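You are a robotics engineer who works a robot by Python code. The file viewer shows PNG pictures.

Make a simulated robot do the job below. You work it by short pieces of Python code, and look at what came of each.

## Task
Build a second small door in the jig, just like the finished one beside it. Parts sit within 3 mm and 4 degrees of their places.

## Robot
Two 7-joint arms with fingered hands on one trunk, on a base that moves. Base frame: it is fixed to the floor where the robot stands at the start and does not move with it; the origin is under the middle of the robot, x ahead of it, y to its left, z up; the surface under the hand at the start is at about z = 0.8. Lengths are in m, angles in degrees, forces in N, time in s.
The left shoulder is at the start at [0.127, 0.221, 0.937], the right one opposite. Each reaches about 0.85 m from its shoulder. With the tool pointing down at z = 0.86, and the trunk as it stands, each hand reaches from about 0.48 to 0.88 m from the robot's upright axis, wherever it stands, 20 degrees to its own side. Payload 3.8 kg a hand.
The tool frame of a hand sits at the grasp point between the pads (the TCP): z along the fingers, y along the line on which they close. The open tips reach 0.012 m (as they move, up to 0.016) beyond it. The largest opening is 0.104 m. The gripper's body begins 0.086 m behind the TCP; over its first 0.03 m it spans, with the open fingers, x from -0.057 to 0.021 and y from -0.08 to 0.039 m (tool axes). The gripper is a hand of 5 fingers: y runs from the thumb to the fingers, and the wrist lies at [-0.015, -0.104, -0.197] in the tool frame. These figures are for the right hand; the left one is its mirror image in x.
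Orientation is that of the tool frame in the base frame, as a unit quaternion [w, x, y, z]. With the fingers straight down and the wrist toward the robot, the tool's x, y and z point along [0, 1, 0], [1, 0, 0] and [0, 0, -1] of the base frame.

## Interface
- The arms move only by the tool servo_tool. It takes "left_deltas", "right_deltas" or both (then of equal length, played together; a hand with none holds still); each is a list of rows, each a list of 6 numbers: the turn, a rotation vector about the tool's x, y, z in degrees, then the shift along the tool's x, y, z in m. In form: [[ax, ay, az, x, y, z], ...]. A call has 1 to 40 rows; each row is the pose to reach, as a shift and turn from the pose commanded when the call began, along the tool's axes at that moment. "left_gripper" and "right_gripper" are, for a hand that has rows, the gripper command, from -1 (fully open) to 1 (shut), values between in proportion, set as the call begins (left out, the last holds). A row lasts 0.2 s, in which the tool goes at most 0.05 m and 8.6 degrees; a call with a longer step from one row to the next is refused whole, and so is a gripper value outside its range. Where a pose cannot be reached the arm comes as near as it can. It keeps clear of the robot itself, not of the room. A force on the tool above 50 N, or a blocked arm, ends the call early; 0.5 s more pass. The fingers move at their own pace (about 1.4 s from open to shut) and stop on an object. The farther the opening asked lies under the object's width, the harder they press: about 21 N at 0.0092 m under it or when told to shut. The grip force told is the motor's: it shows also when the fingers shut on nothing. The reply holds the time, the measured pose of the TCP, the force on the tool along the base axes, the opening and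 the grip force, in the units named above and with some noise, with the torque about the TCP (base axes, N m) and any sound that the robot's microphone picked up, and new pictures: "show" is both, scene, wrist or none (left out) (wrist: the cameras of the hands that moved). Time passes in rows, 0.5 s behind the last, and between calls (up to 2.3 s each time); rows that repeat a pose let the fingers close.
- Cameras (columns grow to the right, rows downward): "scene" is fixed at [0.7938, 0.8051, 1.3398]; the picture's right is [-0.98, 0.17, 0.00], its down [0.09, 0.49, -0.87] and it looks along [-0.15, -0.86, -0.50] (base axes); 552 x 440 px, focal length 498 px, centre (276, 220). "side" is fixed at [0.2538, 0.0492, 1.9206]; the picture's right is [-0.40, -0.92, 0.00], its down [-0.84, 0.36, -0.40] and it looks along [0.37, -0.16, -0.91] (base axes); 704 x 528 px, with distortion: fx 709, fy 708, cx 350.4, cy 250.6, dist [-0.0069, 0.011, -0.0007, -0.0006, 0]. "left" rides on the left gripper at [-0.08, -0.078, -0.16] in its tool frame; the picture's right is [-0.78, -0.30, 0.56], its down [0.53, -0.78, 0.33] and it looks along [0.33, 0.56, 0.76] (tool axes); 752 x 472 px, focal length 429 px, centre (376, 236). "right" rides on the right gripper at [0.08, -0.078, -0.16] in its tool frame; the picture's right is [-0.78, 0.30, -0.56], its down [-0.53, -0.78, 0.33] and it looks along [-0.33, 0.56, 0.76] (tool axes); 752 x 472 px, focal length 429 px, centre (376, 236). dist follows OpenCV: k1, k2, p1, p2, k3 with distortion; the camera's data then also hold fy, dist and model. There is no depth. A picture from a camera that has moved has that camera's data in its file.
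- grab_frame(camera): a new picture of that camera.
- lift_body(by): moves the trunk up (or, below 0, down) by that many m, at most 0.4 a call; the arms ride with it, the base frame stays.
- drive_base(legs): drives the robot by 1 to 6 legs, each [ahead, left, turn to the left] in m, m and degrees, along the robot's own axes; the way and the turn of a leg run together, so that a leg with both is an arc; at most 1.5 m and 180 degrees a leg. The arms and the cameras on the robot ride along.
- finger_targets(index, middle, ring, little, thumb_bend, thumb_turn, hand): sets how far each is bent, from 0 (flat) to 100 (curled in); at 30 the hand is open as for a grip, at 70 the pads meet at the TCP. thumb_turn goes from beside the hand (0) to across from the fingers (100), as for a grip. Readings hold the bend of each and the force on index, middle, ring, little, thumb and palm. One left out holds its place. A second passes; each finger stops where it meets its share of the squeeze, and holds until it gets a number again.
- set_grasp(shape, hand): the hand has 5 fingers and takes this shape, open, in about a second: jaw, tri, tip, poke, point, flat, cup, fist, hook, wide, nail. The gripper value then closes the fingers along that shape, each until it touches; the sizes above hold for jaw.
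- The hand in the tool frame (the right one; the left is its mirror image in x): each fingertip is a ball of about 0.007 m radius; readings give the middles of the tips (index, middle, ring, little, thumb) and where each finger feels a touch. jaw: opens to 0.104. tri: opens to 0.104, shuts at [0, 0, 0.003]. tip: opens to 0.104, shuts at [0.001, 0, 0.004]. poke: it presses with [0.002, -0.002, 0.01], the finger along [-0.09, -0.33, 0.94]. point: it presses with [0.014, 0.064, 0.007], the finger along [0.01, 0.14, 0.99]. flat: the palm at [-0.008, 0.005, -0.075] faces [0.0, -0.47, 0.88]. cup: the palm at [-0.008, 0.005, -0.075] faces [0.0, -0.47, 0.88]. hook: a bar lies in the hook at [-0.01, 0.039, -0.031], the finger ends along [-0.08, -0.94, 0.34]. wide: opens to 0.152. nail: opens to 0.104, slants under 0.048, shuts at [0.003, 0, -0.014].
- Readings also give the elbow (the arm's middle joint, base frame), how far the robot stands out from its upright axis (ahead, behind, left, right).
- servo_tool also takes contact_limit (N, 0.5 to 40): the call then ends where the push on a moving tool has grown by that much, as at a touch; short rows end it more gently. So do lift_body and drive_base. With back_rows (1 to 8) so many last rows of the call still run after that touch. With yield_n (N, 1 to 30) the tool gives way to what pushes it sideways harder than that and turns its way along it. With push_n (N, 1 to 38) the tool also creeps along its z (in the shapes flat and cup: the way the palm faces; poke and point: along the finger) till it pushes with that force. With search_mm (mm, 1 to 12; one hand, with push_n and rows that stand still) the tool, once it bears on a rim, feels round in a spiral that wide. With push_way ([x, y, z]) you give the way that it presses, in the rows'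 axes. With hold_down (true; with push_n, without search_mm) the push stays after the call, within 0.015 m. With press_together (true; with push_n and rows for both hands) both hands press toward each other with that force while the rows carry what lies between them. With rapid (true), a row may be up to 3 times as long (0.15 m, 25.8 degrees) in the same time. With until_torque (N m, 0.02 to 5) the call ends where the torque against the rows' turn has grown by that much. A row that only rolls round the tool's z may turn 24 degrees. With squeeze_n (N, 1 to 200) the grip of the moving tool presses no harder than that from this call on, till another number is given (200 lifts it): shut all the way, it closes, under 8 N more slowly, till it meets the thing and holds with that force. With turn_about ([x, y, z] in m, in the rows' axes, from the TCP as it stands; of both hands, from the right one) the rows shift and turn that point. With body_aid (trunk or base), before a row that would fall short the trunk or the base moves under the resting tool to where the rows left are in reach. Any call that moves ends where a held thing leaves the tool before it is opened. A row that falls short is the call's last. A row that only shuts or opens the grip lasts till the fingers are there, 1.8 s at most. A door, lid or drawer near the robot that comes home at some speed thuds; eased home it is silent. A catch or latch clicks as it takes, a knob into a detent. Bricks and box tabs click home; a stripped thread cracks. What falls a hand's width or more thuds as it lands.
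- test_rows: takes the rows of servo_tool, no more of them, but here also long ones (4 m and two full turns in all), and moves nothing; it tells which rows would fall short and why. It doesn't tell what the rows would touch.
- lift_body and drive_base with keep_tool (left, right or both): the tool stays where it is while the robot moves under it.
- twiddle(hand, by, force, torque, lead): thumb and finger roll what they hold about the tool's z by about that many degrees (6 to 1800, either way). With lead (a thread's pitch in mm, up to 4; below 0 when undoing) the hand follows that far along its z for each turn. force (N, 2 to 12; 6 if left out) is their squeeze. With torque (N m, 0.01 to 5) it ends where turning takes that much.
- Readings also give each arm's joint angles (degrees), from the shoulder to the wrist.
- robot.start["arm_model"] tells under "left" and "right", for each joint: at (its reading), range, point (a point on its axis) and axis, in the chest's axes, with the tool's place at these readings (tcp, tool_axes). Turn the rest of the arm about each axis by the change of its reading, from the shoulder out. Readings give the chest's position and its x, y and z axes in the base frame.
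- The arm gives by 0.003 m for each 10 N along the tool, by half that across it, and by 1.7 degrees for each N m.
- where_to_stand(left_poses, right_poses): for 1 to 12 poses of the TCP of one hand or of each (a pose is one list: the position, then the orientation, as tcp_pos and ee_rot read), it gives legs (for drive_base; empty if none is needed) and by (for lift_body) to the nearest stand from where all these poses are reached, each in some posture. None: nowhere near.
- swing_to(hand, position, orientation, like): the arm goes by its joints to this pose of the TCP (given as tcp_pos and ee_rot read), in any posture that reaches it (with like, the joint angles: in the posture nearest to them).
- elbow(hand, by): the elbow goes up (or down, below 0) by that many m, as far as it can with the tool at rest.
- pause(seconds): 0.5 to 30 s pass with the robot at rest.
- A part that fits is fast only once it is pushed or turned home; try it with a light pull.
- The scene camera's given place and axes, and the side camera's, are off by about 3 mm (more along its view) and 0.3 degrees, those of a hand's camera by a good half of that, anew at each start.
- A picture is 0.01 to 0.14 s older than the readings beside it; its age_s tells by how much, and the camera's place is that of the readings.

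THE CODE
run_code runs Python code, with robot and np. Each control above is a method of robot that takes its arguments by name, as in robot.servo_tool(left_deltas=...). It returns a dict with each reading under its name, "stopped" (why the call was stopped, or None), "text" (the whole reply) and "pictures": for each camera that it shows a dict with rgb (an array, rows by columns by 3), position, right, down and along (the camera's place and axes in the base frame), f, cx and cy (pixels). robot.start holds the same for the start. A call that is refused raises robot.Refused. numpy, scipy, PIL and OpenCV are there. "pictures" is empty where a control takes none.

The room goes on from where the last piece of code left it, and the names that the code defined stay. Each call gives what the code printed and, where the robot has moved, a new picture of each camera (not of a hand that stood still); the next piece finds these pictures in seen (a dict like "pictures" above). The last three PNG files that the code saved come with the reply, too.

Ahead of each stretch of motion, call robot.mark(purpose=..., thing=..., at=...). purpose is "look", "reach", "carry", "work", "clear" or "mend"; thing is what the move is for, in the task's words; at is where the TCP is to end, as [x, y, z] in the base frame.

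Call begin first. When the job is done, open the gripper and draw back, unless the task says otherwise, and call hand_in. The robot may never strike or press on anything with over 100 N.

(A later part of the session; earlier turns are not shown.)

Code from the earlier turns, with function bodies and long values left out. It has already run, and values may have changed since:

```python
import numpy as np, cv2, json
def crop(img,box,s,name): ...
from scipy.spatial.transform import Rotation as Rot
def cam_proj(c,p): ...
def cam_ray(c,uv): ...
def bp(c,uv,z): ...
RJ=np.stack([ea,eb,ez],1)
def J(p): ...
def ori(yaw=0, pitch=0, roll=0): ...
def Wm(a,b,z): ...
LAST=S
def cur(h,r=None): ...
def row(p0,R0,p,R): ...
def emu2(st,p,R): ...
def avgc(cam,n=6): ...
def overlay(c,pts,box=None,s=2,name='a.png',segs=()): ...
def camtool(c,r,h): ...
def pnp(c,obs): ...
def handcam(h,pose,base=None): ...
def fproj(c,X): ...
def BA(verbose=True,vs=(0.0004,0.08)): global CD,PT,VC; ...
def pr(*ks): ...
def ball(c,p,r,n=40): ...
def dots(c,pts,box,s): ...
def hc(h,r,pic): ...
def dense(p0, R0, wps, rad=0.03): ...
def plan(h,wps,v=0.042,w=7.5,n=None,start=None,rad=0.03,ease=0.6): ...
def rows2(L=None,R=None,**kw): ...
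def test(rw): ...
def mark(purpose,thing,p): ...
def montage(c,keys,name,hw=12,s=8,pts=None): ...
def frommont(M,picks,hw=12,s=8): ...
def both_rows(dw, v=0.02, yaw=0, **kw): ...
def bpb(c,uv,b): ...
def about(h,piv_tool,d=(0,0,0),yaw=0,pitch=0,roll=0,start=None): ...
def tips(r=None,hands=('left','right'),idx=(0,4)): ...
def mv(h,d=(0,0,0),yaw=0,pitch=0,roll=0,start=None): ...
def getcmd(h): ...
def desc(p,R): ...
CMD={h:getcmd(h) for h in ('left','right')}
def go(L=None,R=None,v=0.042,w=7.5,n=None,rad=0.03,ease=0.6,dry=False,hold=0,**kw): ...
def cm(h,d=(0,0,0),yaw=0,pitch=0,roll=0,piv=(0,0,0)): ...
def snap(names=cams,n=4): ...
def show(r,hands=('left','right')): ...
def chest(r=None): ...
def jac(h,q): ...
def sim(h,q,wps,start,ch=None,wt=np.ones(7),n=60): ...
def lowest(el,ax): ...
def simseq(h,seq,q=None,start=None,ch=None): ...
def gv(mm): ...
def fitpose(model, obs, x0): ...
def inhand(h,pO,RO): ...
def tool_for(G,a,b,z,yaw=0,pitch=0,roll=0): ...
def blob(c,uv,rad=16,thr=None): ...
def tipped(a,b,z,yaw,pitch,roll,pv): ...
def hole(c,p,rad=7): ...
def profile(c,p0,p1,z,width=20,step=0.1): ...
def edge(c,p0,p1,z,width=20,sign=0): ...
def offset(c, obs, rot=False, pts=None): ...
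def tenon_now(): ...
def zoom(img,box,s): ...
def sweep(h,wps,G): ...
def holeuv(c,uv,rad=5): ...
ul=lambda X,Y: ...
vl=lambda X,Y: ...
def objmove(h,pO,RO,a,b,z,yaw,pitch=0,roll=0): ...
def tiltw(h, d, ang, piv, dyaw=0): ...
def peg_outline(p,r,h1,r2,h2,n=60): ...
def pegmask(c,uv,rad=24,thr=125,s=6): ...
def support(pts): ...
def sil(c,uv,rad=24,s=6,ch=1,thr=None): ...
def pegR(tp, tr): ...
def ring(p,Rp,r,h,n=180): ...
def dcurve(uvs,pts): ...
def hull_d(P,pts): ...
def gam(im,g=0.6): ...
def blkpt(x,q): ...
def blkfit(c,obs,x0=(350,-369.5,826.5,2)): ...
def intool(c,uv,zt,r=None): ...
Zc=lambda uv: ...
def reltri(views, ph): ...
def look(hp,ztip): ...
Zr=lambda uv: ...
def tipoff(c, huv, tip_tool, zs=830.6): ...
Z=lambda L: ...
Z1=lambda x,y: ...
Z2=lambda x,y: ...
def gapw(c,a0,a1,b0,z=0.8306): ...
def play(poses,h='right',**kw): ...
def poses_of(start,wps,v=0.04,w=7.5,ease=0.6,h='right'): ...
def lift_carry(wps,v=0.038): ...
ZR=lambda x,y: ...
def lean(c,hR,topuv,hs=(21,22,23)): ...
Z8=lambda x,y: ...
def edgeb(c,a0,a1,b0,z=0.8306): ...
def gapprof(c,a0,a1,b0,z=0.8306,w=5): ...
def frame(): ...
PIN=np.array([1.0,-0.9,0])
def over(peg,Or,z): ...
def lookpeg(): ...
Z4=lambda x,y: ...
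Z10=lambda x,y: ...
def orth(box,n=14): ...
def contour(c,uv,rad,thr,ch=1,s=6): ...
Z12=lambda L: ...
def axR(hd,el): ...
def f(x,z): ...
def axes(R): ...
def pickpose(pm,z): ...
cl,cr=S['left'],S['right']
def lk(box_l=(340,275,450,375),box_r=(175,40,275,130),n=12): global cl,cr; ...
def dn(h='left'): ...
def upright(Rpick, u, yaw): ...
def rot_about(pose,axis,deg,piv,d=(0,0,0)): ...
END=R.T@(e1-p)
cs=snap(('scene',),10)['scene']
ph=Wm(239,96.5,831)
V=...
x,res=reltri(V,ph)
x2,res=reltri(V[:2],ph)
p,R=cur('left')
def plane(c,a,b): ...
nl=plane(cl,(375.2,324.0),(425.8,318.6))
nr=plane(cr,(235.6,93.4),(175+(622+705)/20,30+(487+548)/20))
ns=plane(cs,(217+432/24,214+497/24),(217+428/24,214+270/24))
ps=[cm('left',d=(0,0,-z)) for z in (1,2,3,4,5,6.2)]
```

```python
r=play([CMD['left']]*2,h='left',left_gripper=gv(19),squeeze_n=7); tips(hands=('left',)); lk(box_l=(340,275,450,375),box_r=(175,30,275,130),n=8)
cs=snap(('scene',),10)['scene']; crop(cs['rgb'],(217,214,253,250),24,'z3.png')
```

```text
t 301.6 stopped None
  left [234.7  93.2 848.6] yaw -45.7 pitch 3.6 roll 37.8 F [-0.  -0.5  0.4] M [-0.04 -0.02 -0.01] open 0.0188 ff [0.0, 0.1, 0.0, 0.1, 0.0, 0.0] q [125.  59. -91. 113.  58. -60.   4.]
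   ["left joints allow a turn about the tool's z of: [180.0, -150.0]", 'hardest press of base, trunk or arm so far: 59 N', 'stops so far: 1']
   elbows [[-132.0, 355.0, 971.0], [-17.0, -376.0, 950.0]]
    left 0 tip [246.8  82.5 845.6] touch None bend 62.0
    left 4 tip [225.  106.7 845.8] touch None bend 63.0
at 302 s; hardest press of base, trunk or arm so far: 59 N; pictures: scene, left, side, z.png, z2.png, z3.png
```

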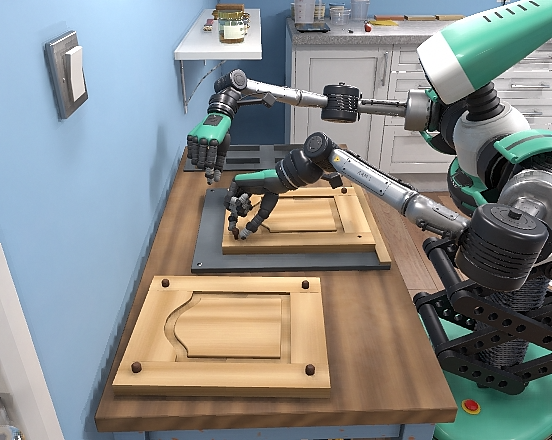

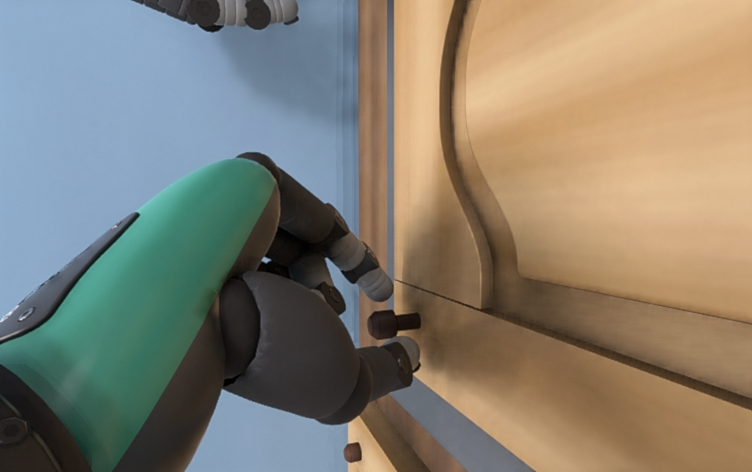

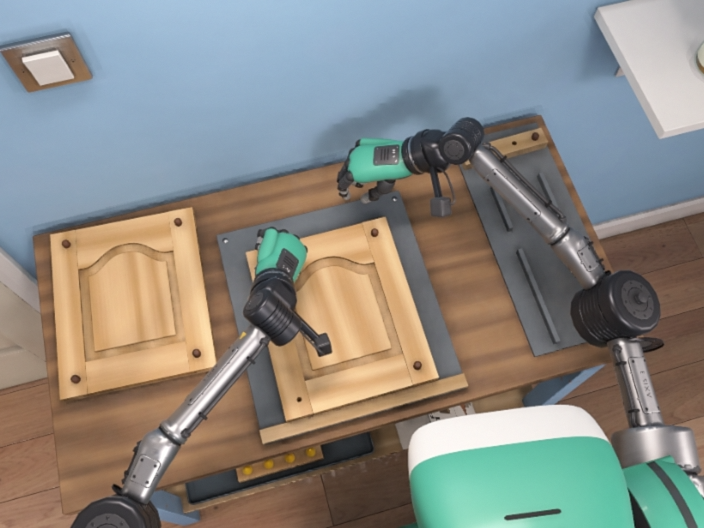

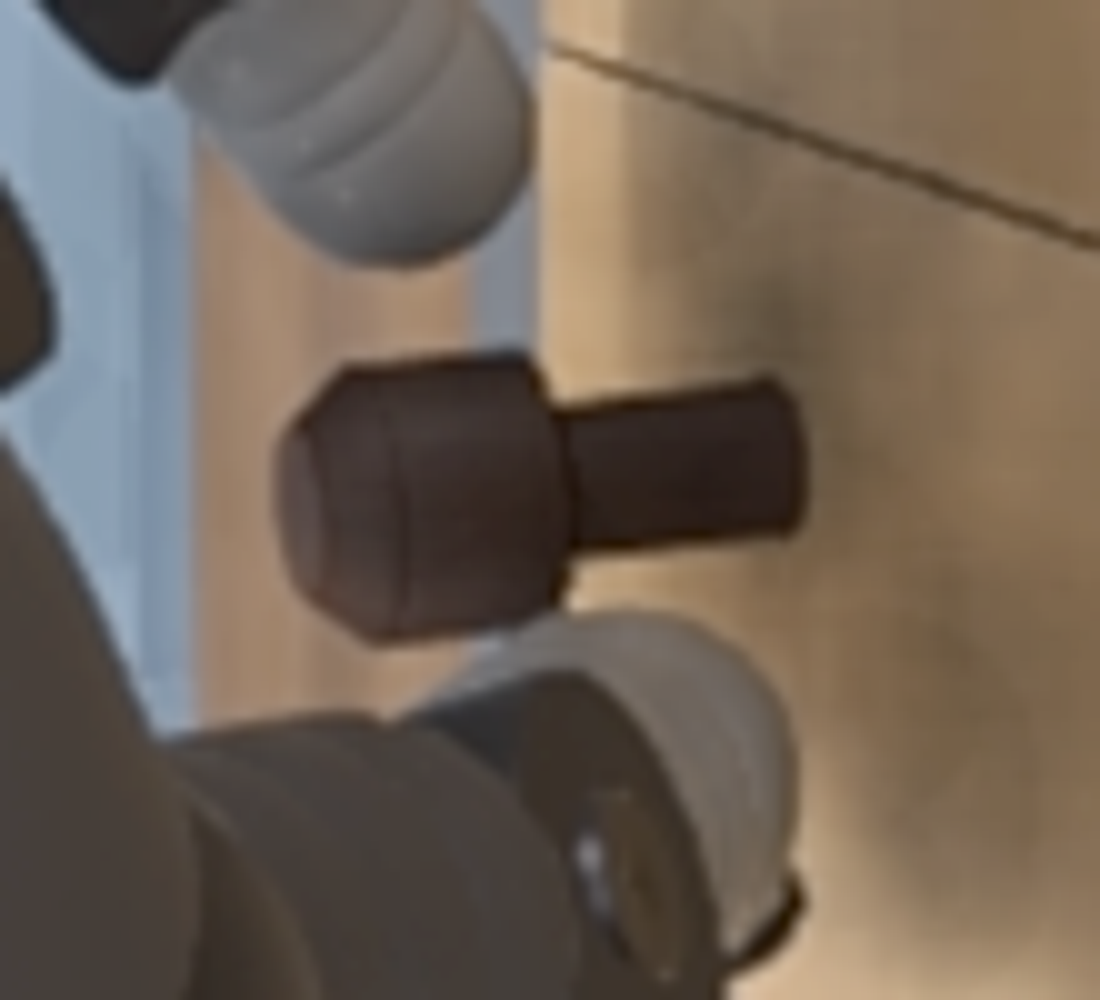

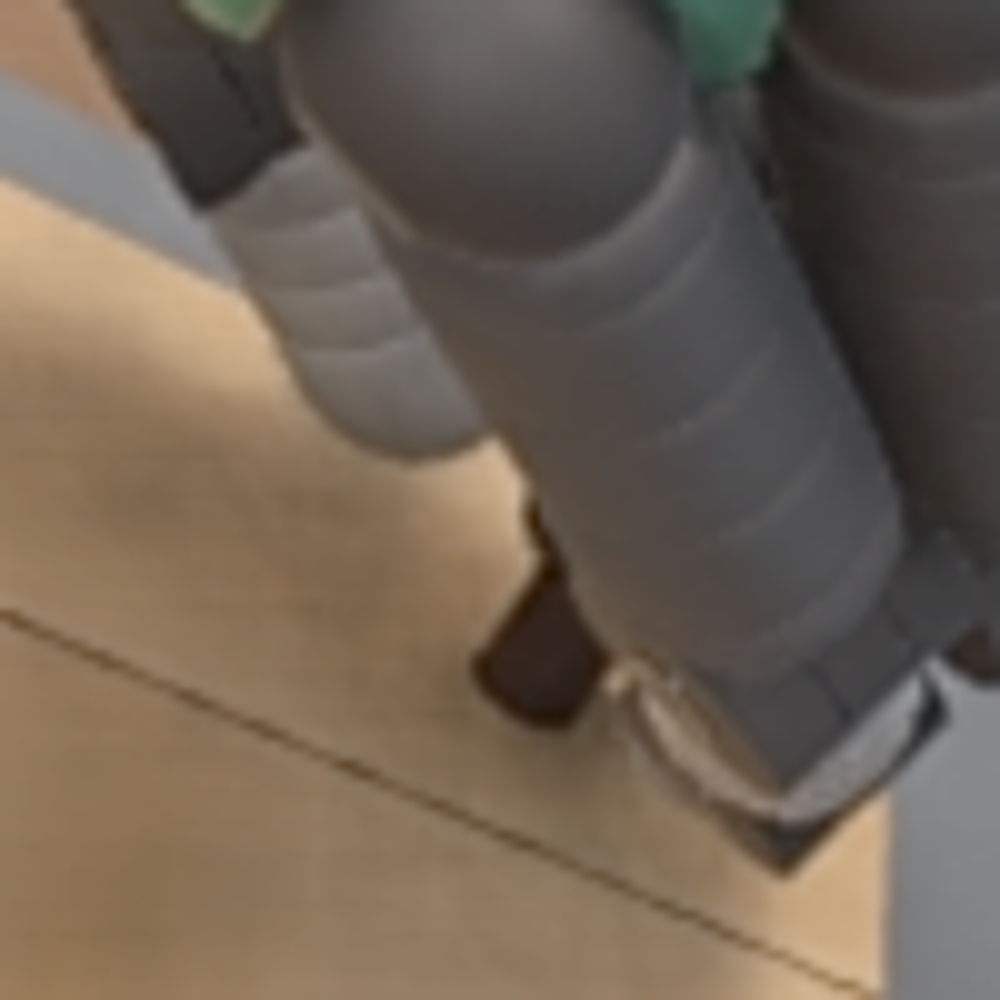

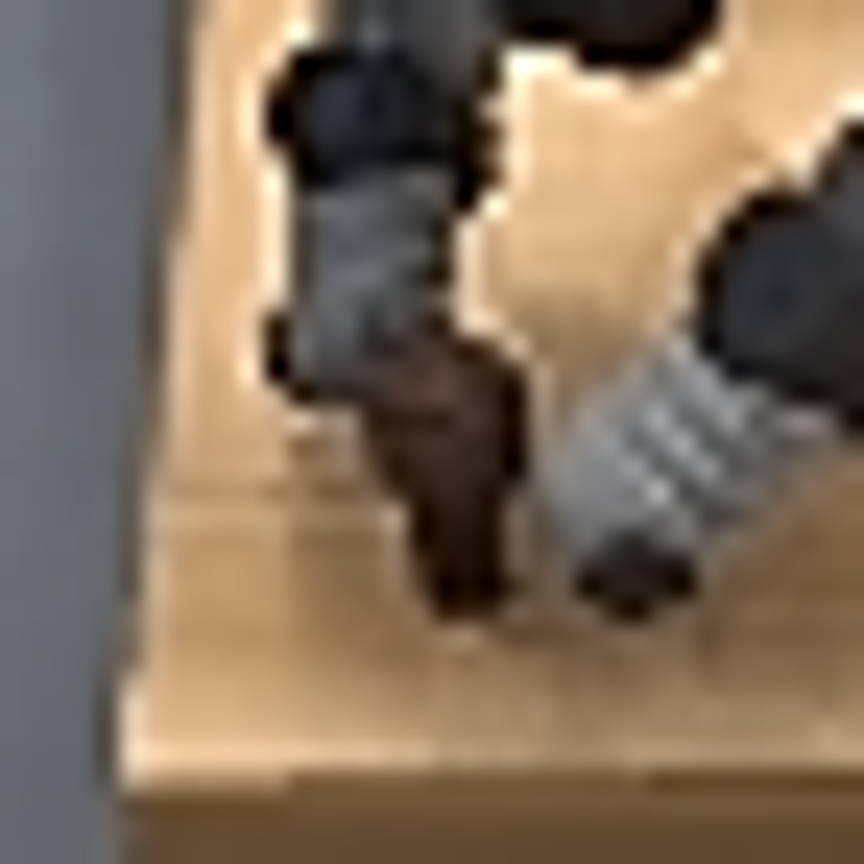

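```python
p,R=cur('left')
hl=(340+76.8,275+45.7); hole=bp(cl,hl,0.831); print('hole (left)',np.round(J(hole)*1000,2))
nl=plane(cl,(340+30.3,275+50.3),hl)
nr=plane(cr,(175+47.5,30+66.5),(175+54.5,30+56.5)); nr2=plane(cr,(175+58,30+71.2),(175+60.7,30+66.8))
ns=plane(cs,(217+465/24,214+595/24),(217+445/24,214+410/24))
for nm,(a,b) in dict(lr=(nl,nr),lr2=(nl,nr2),ls=(nl,ns)).items():
    d=RJ.T@np.cross(a,b); d/=d[2]; print(nm,'top leans a,b deg',np.round(np.degrees(np.arctan(d[:2])),1))
x,res=reltri([(cl,hl,(340+44.7,275+49.7),1),(cs,(217+465/24,214+595/24),(217+447/24,214+432/24),1)],hole); print('mid wall - hole',np.round(x,2),res)
ti=p+R@np.array(LAST['left_fingertips'][0]); tt=p+R@np.array(LAST['left_fingertips'][4]); print('ball mid',np.round(J((ti+tt)/2)*1000,2),'mid wall',np.round(J(hole)*1000+x,2))
print(desc(p,R),desc(*CMD['left']))
```

```text
hole (left) [236.66  97.98 831.  ]
lr top leans a,b deg [4.7 0.7]
lr2 top leans a,b deg [ 0.9 -0.4]
ls top leans a,b deg [3.1 0.2]
mid wall - hole [ 0.9   0.46 15.71] [ 0.02  0.01 -0.03 -0.07]
ball mid [235.88  94.6  845.69] mid wall [237.56  98.45 846.71]
[234.7  93.2 848.6] yaw -45.71 pitch 3.55 roll 37.81 [234.4  93.8 848.8] yaw -45.77 pitch 3.63 roll 37.79
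at 302 s; hardest press of base, trunk or arm so far: 59 N; pictures: none, as the robot has not moved
```

```python
th=np.array(LAST['left_fingertips'][4]); print(th)
OV=ori(-46,0,0)
top=np.array([237.7,98.3])
def thumb_over(top,O_,z,th,dy=-0.7):
    t=np.array([top[0],top[1],0])-RJ.T@O_@(th*1000+[0,dy,0]); return Wm(t[0],t[1],z)
PV=(thumb_over(top,OV,870,th),OV); print(desc(*PV))
p0,R0=CMD['left']; pv=p0+R0@np.array([0,0,0.0035])
ps=[]
ax=R0@np.array([0,1.,0])
rel=Rot.from_matrix(OV@R0.T).as_rotvec()
pv1=PV[0]+OV@np.array([0,0,0.0035])
for f,dz,g in [(0.05,3,0),(0.22,10,0),(0.43,18,0.03),(0.64,24,0.2),(0.85,26,0.6),(1,24,0.93),(1,None,1)]:
    Rr=Rot.from_rotvec(rel*f).as_matrix()@R0; c=pv+(pv1-pv)*g; c[2]=pv1[2] if dz is None else pv[2]+dz/1000
    ps.append((c-Rr@np.array([0,0,0.0035]),Rr)); print(desc(*ps[-1]),'thumb',np.round(J(ps[-1][0]+Rr@th)*1000,1))
simseq('left',[('v',[PV])])
print(robot.test_rows(left_deltas=[row(*CMD['left'],*x) for x in ps])['text'].split('\n')[0])
mark('work','far left peg',PV[0])
r=play(ps,h='left'); tips(hands=('left',)); lk(box_l=(345,300,455,400),box_r=(175,10,275,110),n=8)
cs=snap(('scene',),10)['scene']; crop(cs['rgb'],(217,210,253,246),24,'z3.png')
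```

```text
[ 0.0002 -0.0166  0.0027]
[249.6  85.7 870. ] yaw -46.00 pitch -0.00 roll 0.00
[234.5  93.8 851.9] yaw -45.86 pitch 3.41 roll 35.90 thumb [224.7 107.2 849. ]
[234.8  94.  859.1] yaw -46.07 pitch 2.71 roll 29.48 thumb [224.7 107.2 856.2]
[235.5  94.  867.3] yaw -46.20 pitch 1.94 roll 21.54 thumb [225.1 106.9 864.3]
[238.2  92.7 873.5] yaw -46.21 pitch 1.21 roll 13.60 thumb [227.4 105.3 870.5]
[243.9  89.2 875.5] yaw -46.12 pitch 0.51 roll 5.67 thumb [232.8 101.5 872.7]
[248.6  86.4 873.6] yaw -46.00 pitch 0.00 roll 0.00 thumb [237.2  98.5 870.9]
[249.6  85.7 870. ] yaw -46.00 pitch 0.00 roll 0.00 thumb [238.2  97.8 867.3]
v        [123.  49. -82.  80. 102. -69. -14.] elbow [-94. 317. 978.] lowest 909 at a=-133 b=354 margin 31 err 0.0
every row is in reach
t 303.7 stopped None
  left [251.6  85.3 870.7] yaw -45.7 pitch 0.1 roll 0.1 F [-0.9  0.5  0.6] M [-0.   -0.05 -0.04] open 0.0188 ff [0.0, 0.1, 0.0, 0.1, 0.1, 0.0] q [126.  49. -84.  80. 103. -69. -13.]
   ["left joints allow a turn about the tool's z of: [60.0, -160.0]", 'hardest press of base, trunk or arm so far: 59 N', 'stops so far: 1']
   elbows [[-98.0, 319.0, 982.0], [-20.0, -379.0, 944.0]]
    left 0 tip [262.1  73.3 866.6] touch None bend 62.0
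    left 4 tip [240.2  97.3 868. ] touch None bend 63.0
at 304 s; hardest press of base, trunk or arm so far: 59 N; pictures: scene, left, side, z.png, z2.png, z3.png
```

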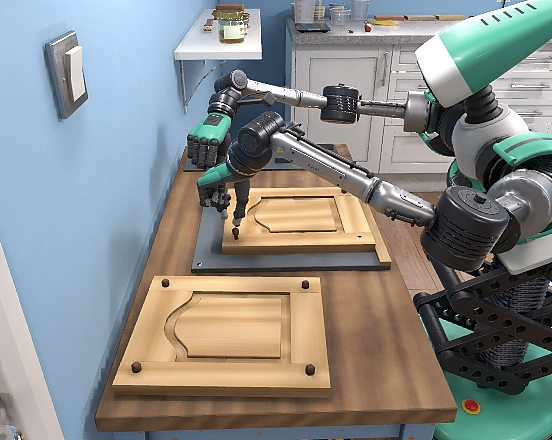

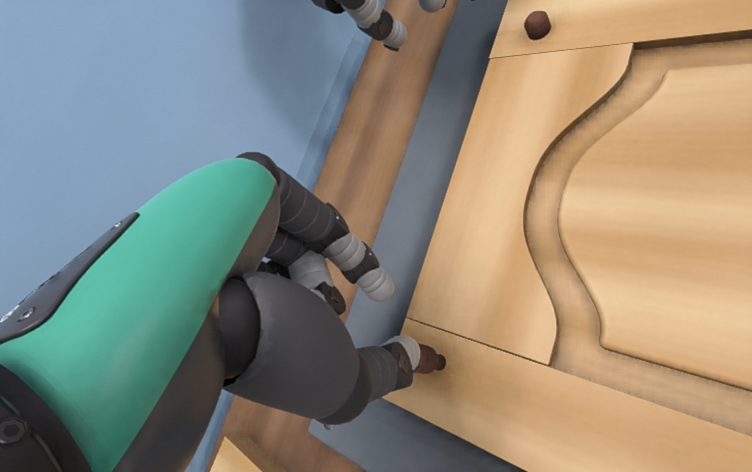

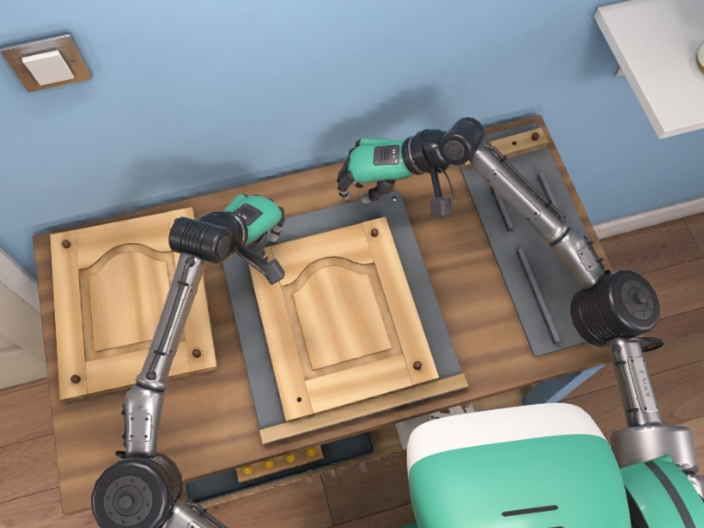

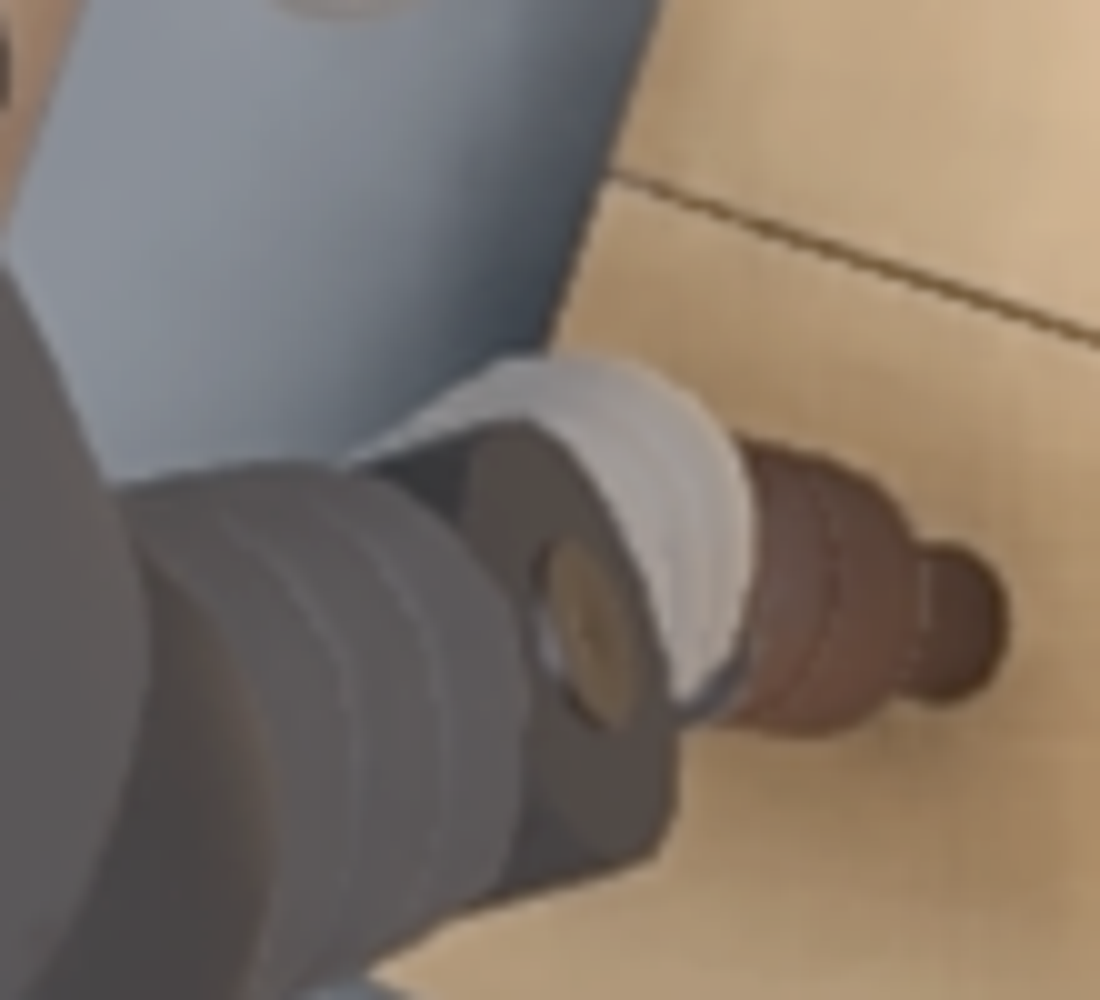

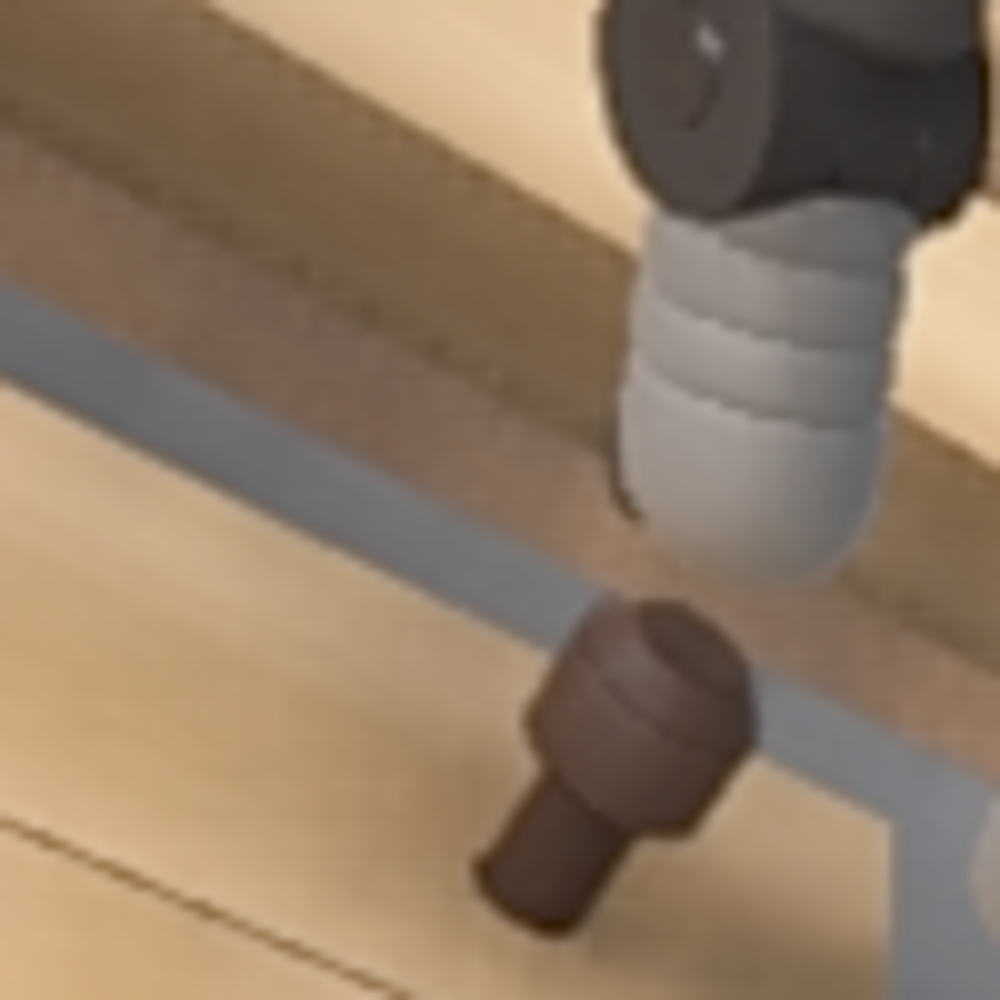

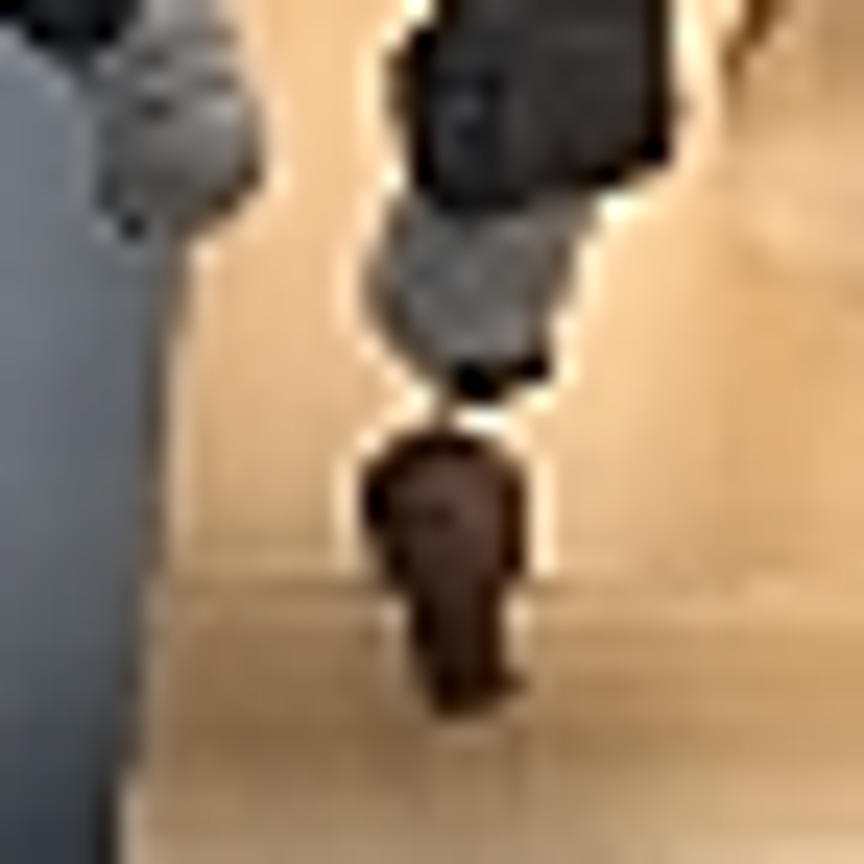

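```python
p,R=cur('left'); hl=(439.0,362.2); hole=bp(cl,hl,0.831); print('hole (left)',np.round(J(hole)*1000,2))
hr=(227.8,99.0); hs=(217+465/24,210+691/24)
xt,res=reltri([(cl,hl,(412.7,357.7),0.7),(cr,hr,(243.8,74.8),1),(cs,hs,(217+443/24,210+465/24),0.5)],hole); print('top - hole',np.round(xt,2),res)
xb,res=reltri([(cl,hl,(402.5,354.5),0.7),(cr,hr,(250.2,56.5),1),(cs,hs,(217+462/24,210+285/24),0.5)],hole); print('thumb - hole',np.round(xb,2),res)
tt=p+R@np.array(LAST['left_fingertips'][4]); print('thumb by reading - hole',np.round((J(tt)-J(hole))*1000,2), cam_proj(cl,tt))
```

```text
hole (left) [239.1   97.67 831.  ]
top - hole [ 1.63  1.07 22.14] [ 0.45  0.1   0.42 -0.06 -0.21 -0.08]
thumb - hole [-0.9   0.41 36.32] [-0.16 -0.09 -0.17 -0.03 -0.07  0.34]
thumb by reading - hole [ 1.11 -0.33 36.96] [[398.284  350.9243]]
at 304 s; hardest press of base, trunk or arm so far: 59 N; pictures: none, as the robot has not moved
```

```python
PT=cm('left',d=(0.4,0.4,0))
mark('work','far left peg',PT[0]-[0,0,0.018])
r=play([PT]*6,h='left',push_n=7); print([l for l in r['text'].split('\n') if 'heard' in l or 'push' in l or 'went' in l]); tips(hands=('left',)); lk(box_l=(345,300,455,400),box_r=(175,30,275,130),n=8)
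```

```text
t 305.0 stopped None
  left [249.   86.4 861.8] yaw -45.7 pitch -0.0 roll 0.3 F [-0.2  0.3  4.7] M [ 0.12  0.1  -0.01] open 0.0191 ff [0.0, 0.0, 0.0, 0.1, 5.4, 0.0] q [125.  49. -84.  81. 103. -68. -13.]
   ["left joints allow a turn about the tool's z of: [60.0, -160.0]", 'hardest press of base, trunk or arm so far: 59 N', 'stops so far: 1']
   elbows [[-94.0, 321.0, 979.0], [-21.0, -378.0, 950.0]]
[]
    left 0 tip [259.4  74.4 857.7] touch None bend 62.0
    left 4 tip [236.5  99.2 858.8] touch [235.   99.9 851.1] bend 63.0
at 305 s; hardest press of base, trunk or arm so far: 59 N; pictures: scene, left, side, z.png, z2.png
```

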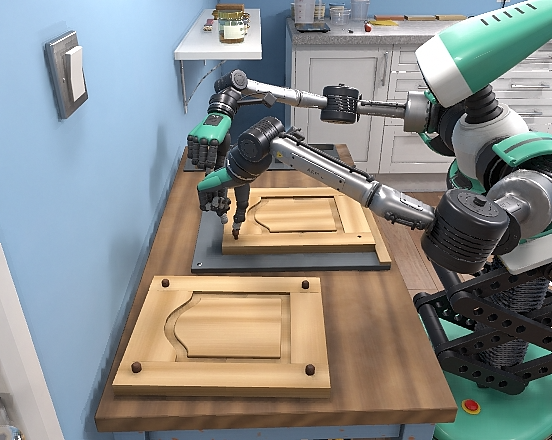

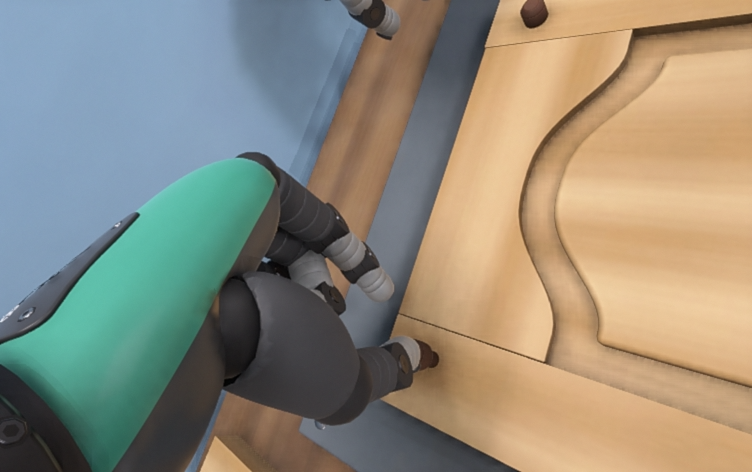

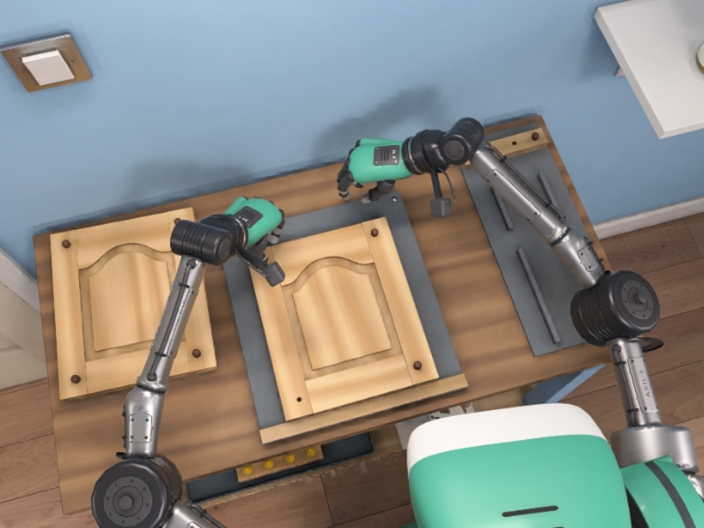

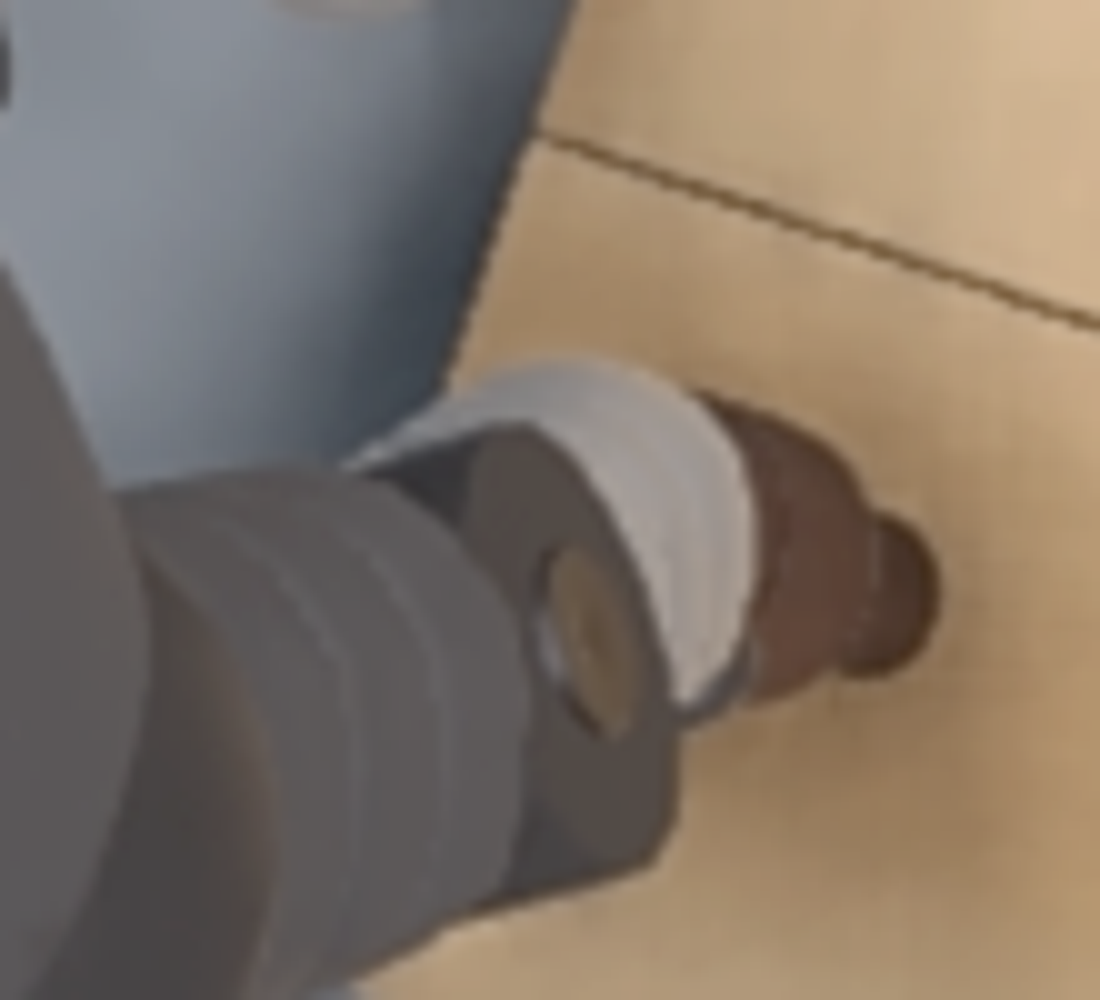

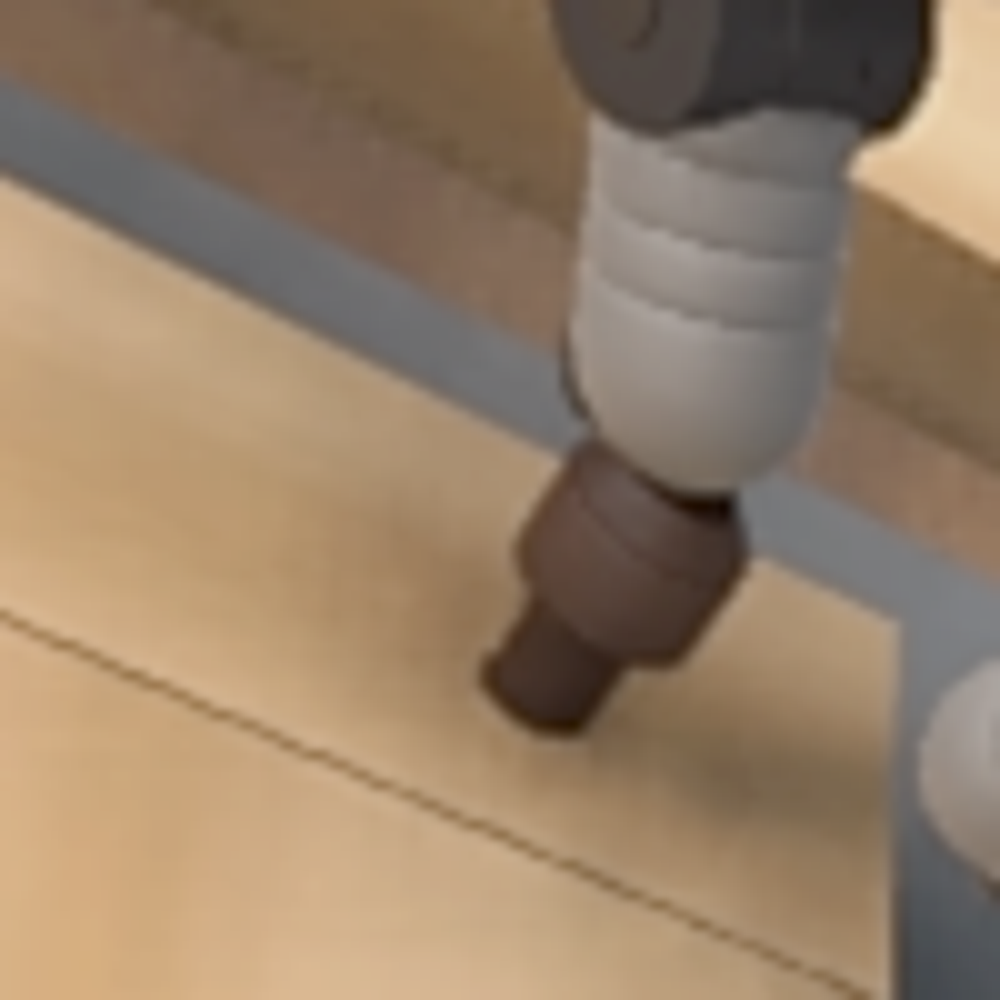

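```python
p,R=cur('left'); hl=(345+86.8,300+59.5); hole=bp(cl,hl,0.831); print('hole (left)',np.round(J(hole)*1000,2))
hr=(175+53.3,30+69.3)
xt,res=reltri([(cl,hl,(345+63.5,300+53.5),0.7),(cr,hr,(175+68.0,30+47.3),1)],hole); print('top - hole',np.round(xt,2),res)
xb,res=reltri([(cl,hl,(402.5,354.8),0.7),(cr,hr,(175+70.0,30+37.5),1)],hole); print('thumb - hole',np.round(xb,2),res)
print(desc(p,R),desc(*CMD['left']))
```

```text
hole (left) [235.97  98.38 831.  ]
top - hole [ 1.13  0.   20.5 ] [-0.27 -0.05 -0.27  0.04]
thumb - hole [-0.37  0.92 27.16] [-0.07 -0.01 -0.07  0.01]
[249.   86.4 861.8] yaw -45.75 pitch -0.04 roll 0.25 [250.5  86.5 858.9] yaw -46.00 pitch 0.00 roll 0.00
at 305 s; hardest press of base, trunk or arm so far: 59 N; pictures: none, as the robot has not moved
```

```python
PT=cm('left',d=(0.4,-0.4,0))
r=play([PT]*8,h='left',push_n=18); print([l for l in r['text'].split('\n') if 'heard' in l or 'push' in l or 'went' in l]); tips(hands=('left',)); lk(box_l=(345,300,455,400),box_r=(175,30,275,130),n=8)
```

```text
t 307.2 stopped None
  left [248.6  85.6 851.9] yaw -45.6 pitch 0.0 roll 0.5 F [-2.3  3.2 18.3] M [ 0.3   0.24 -0.06] open 0.0183 ff [0.0, 0.0, 0.0, 0.0, 17.5, 0.0] q [124.  50. -84.  82. 102. -67. -13.]
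   ["left joints allow a turn about the tool's z of: [60.0, -160.0]", 'heard: snap', 'hardest press of base, trunk or arm so far: 59 N', 'stops so far: 1']
   elbows [[-95.0, 322.0, 968.0], [-21.0, -378.0, 950.0]]
['heard: snap']
    left 0 tip [259.1  73.6 847.8] touch None bend 62.0
    left 4 tip [236.5  99.5 848.9] touch [235.9 100.1 840.6] bend 63.0
at 307 s; hardest press of base, trunk or arm so far: 59 N; pictures: scene, left, side, z.png, z2.png
```

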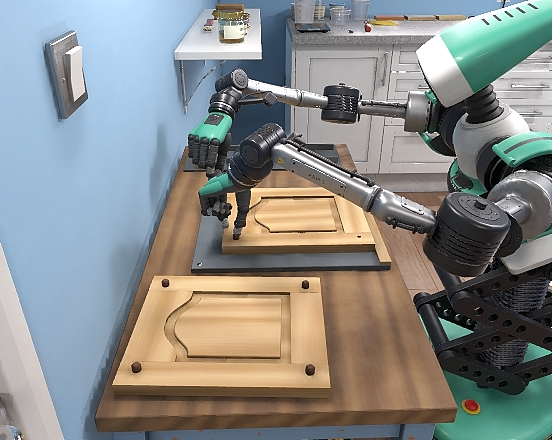

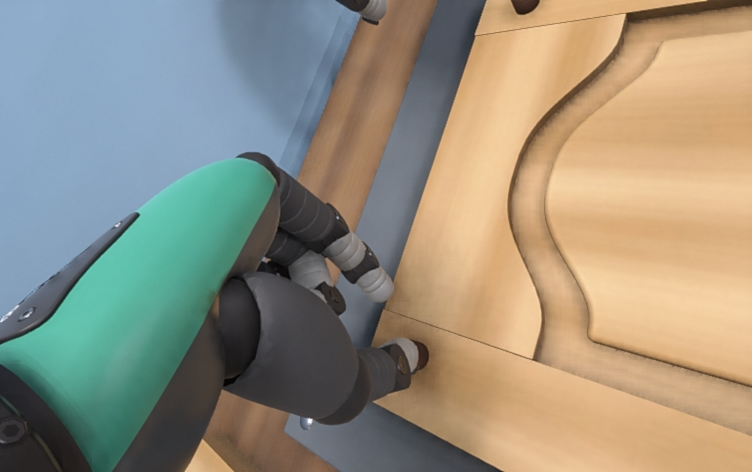

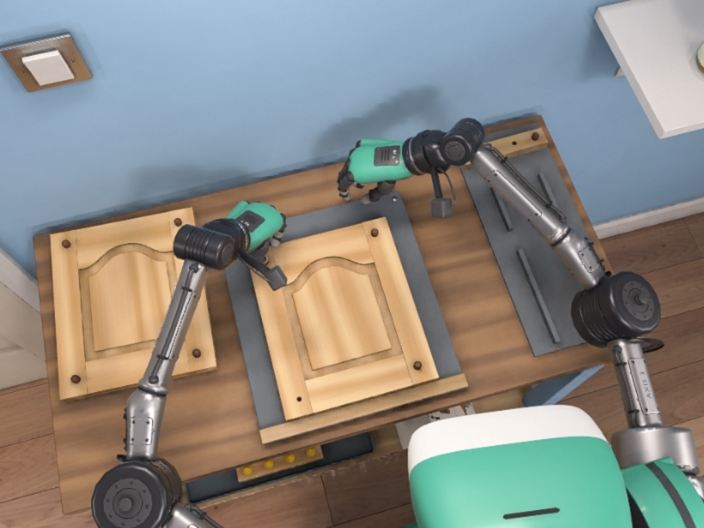

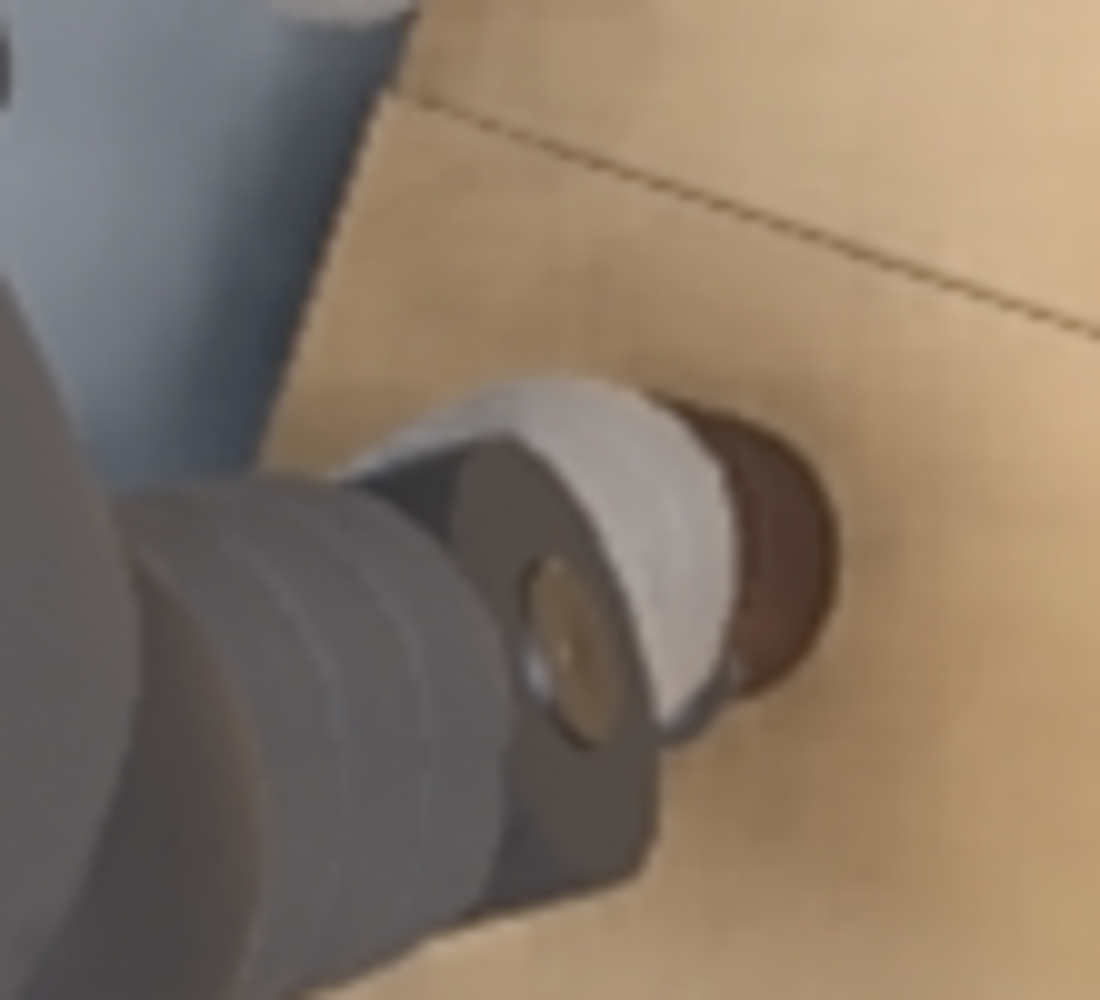

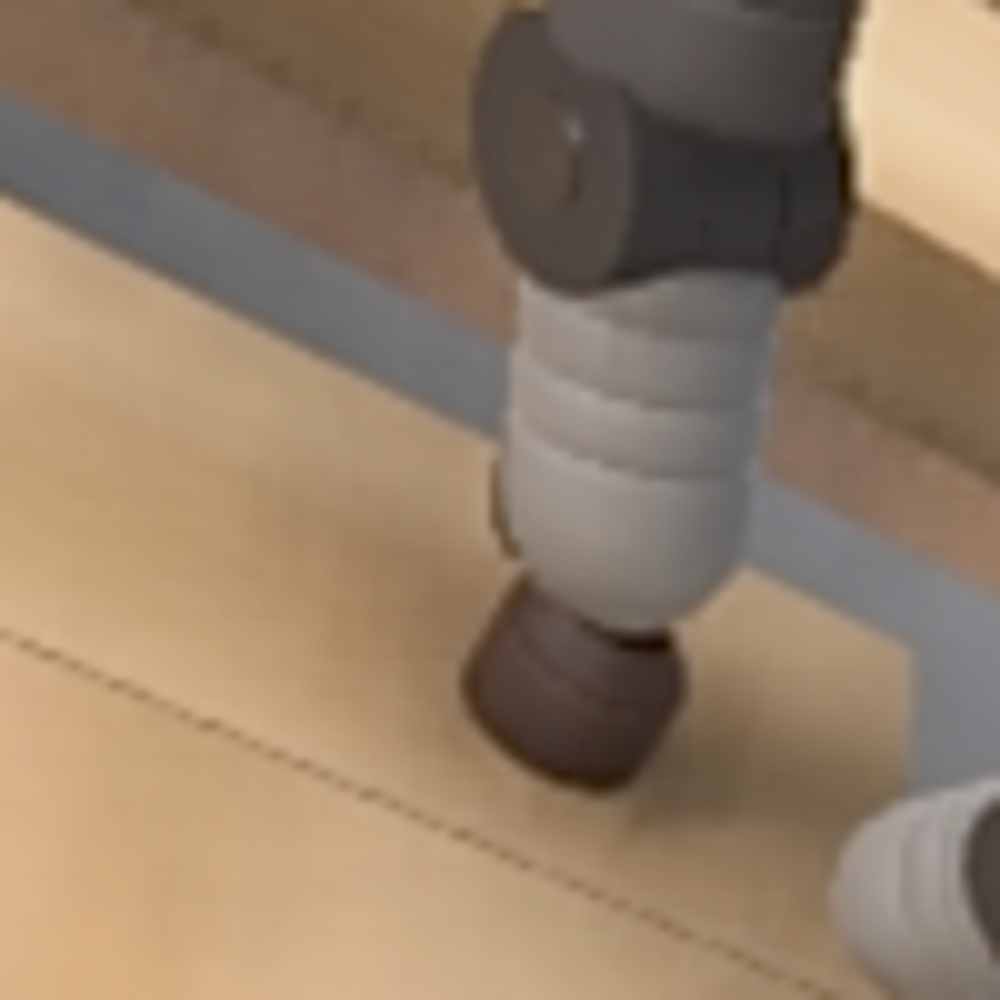

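```python
NLp=Wm(0.6,96.6,830.6)
print(desc(*CMD['left']),desc(*cur('left')))
pl=J(cur('left')[0])*1000
for pos,o in [((50,335,902),(-68,25,0)),((50,240,890),(-68,25,0)),((70,230,890),(-60,15,0)),((90,220,890),(-50,10,0)),((110,220,890),(-60,10,0))]:
    Pz=(Wm(*pos),ori(*o)); c=handcam('left',Pz,cl)
    print(pos,o,'uv',np.round(cam_proj(c,NLp)[0]),'cam',np.round(J(c['position'])*1000),'depth %.0f'%(1000*(NLp-c['position'])@c['along']))
    simseq('left',[('v',[(Wm(pl[0],pl[1],885),CMD['left'][1],0.012),Pz])])
O5=ori(-10,0.8,0); peg4=(350.2,-428)
Rw=[(over(peg4,O5,880)+RJ@np.array([-0.008,0.02,0]),O5,0.02),(over(peg4,O5,857),O5)]
q,st=simseq('right',[('peg',Rw)])
for yw in (20,30,40):
    O6=ori(yw,0.8,0)
    simseq('right',[('NL',[(over(peg4,O5,880),O5,0.01),(Wm(0,96.5,880),O6,0.01),(Wm(0,96.5,865),O6)])],q=q,start=st)
print(PIN)
```

```text
[250.8  86.  839.9] yaw -46.00 pitch 0.00 roll 0.00 [248.6  85.6 851.9] yaw -45.64 pitch 0.03 roll 0.47
(50, 335, 902) (-68, 25, 0) uv [558. 106.] cam [ -76.  433. 1014.] depth 347
v        [117.  95. -76.  84. 148. -89. -70.] elbow [-304.  412.  943.] lowest 875 at a=-304 b=412 margin 16 err 0.0
(50, 240, 890) (-68, 25, 0) uv [552. 169.] cam [ -76.  338. 1002.] depth 280
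v        [116.  99. -77. 104. 148. -74. -63.] elbow [-321.  412.  942.] lowest 875 at a=-321 b=412 margin 16 err 0.0
(70, 230, 890) (-60, 15, 0) uv [600. 141.] cam [ -58.  291. 1024.] depth 244
v        [121.  94. -76. 107. 132. -72. -46.] elbow [-300.  412.  943.] lowest 874 at a=-300 b=412 margin 32 err 0.0
(90, 220, 890) (-50, 10, 0) uv [682. 149.] cam [ -39.  249. 1034.] depth 207
v        [124.  91. -77. 109. 120. -70. -30.] elbow [-283.  411.  946.] lowest 875 at a=-283 b=411 margin 35 err 0.0
(110, 220, 890) (-60, 10, 0) uv [679. 122.] cam [ -12.  271. 1034.] depth 214
v        [121.  84. -76.  99. 126. -75. -42.] elbow [-248.  406.  950.] lowest 880 at a=-248 b=406 margin 38 err 0.0
peg      [123.  40. -84.  57.  72. -70.  28.] elbow [ -71. -489.  976.] lowest 876 at a=-23 b=-384 margin 39 err 0.0
NL       [133.  -4. -82. 100.  72. -90.  84.] elbow [ -37. -277. 1032.] lowest 914 at a=-70 b=-487 margin 19 err 0.0
NL       [132.  -0. -81. 102.  72. -84.  75.] elbow [ -32. -293. 1026.] lowest 914 at a=-70 b=-487 margin 22 err 0.0
NL       [130.   2. -81. 103.  74. -78.  64.] elbow [ -29. -308. 1020.] lowest 914 at a=-70 b=-487 margin 25 err 0.0
[ 1.  -0.9  0. ]
at 307 s; hardest press of base, trunk or arm so far: 59 N; pictures: none, as the robot has not moved
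```

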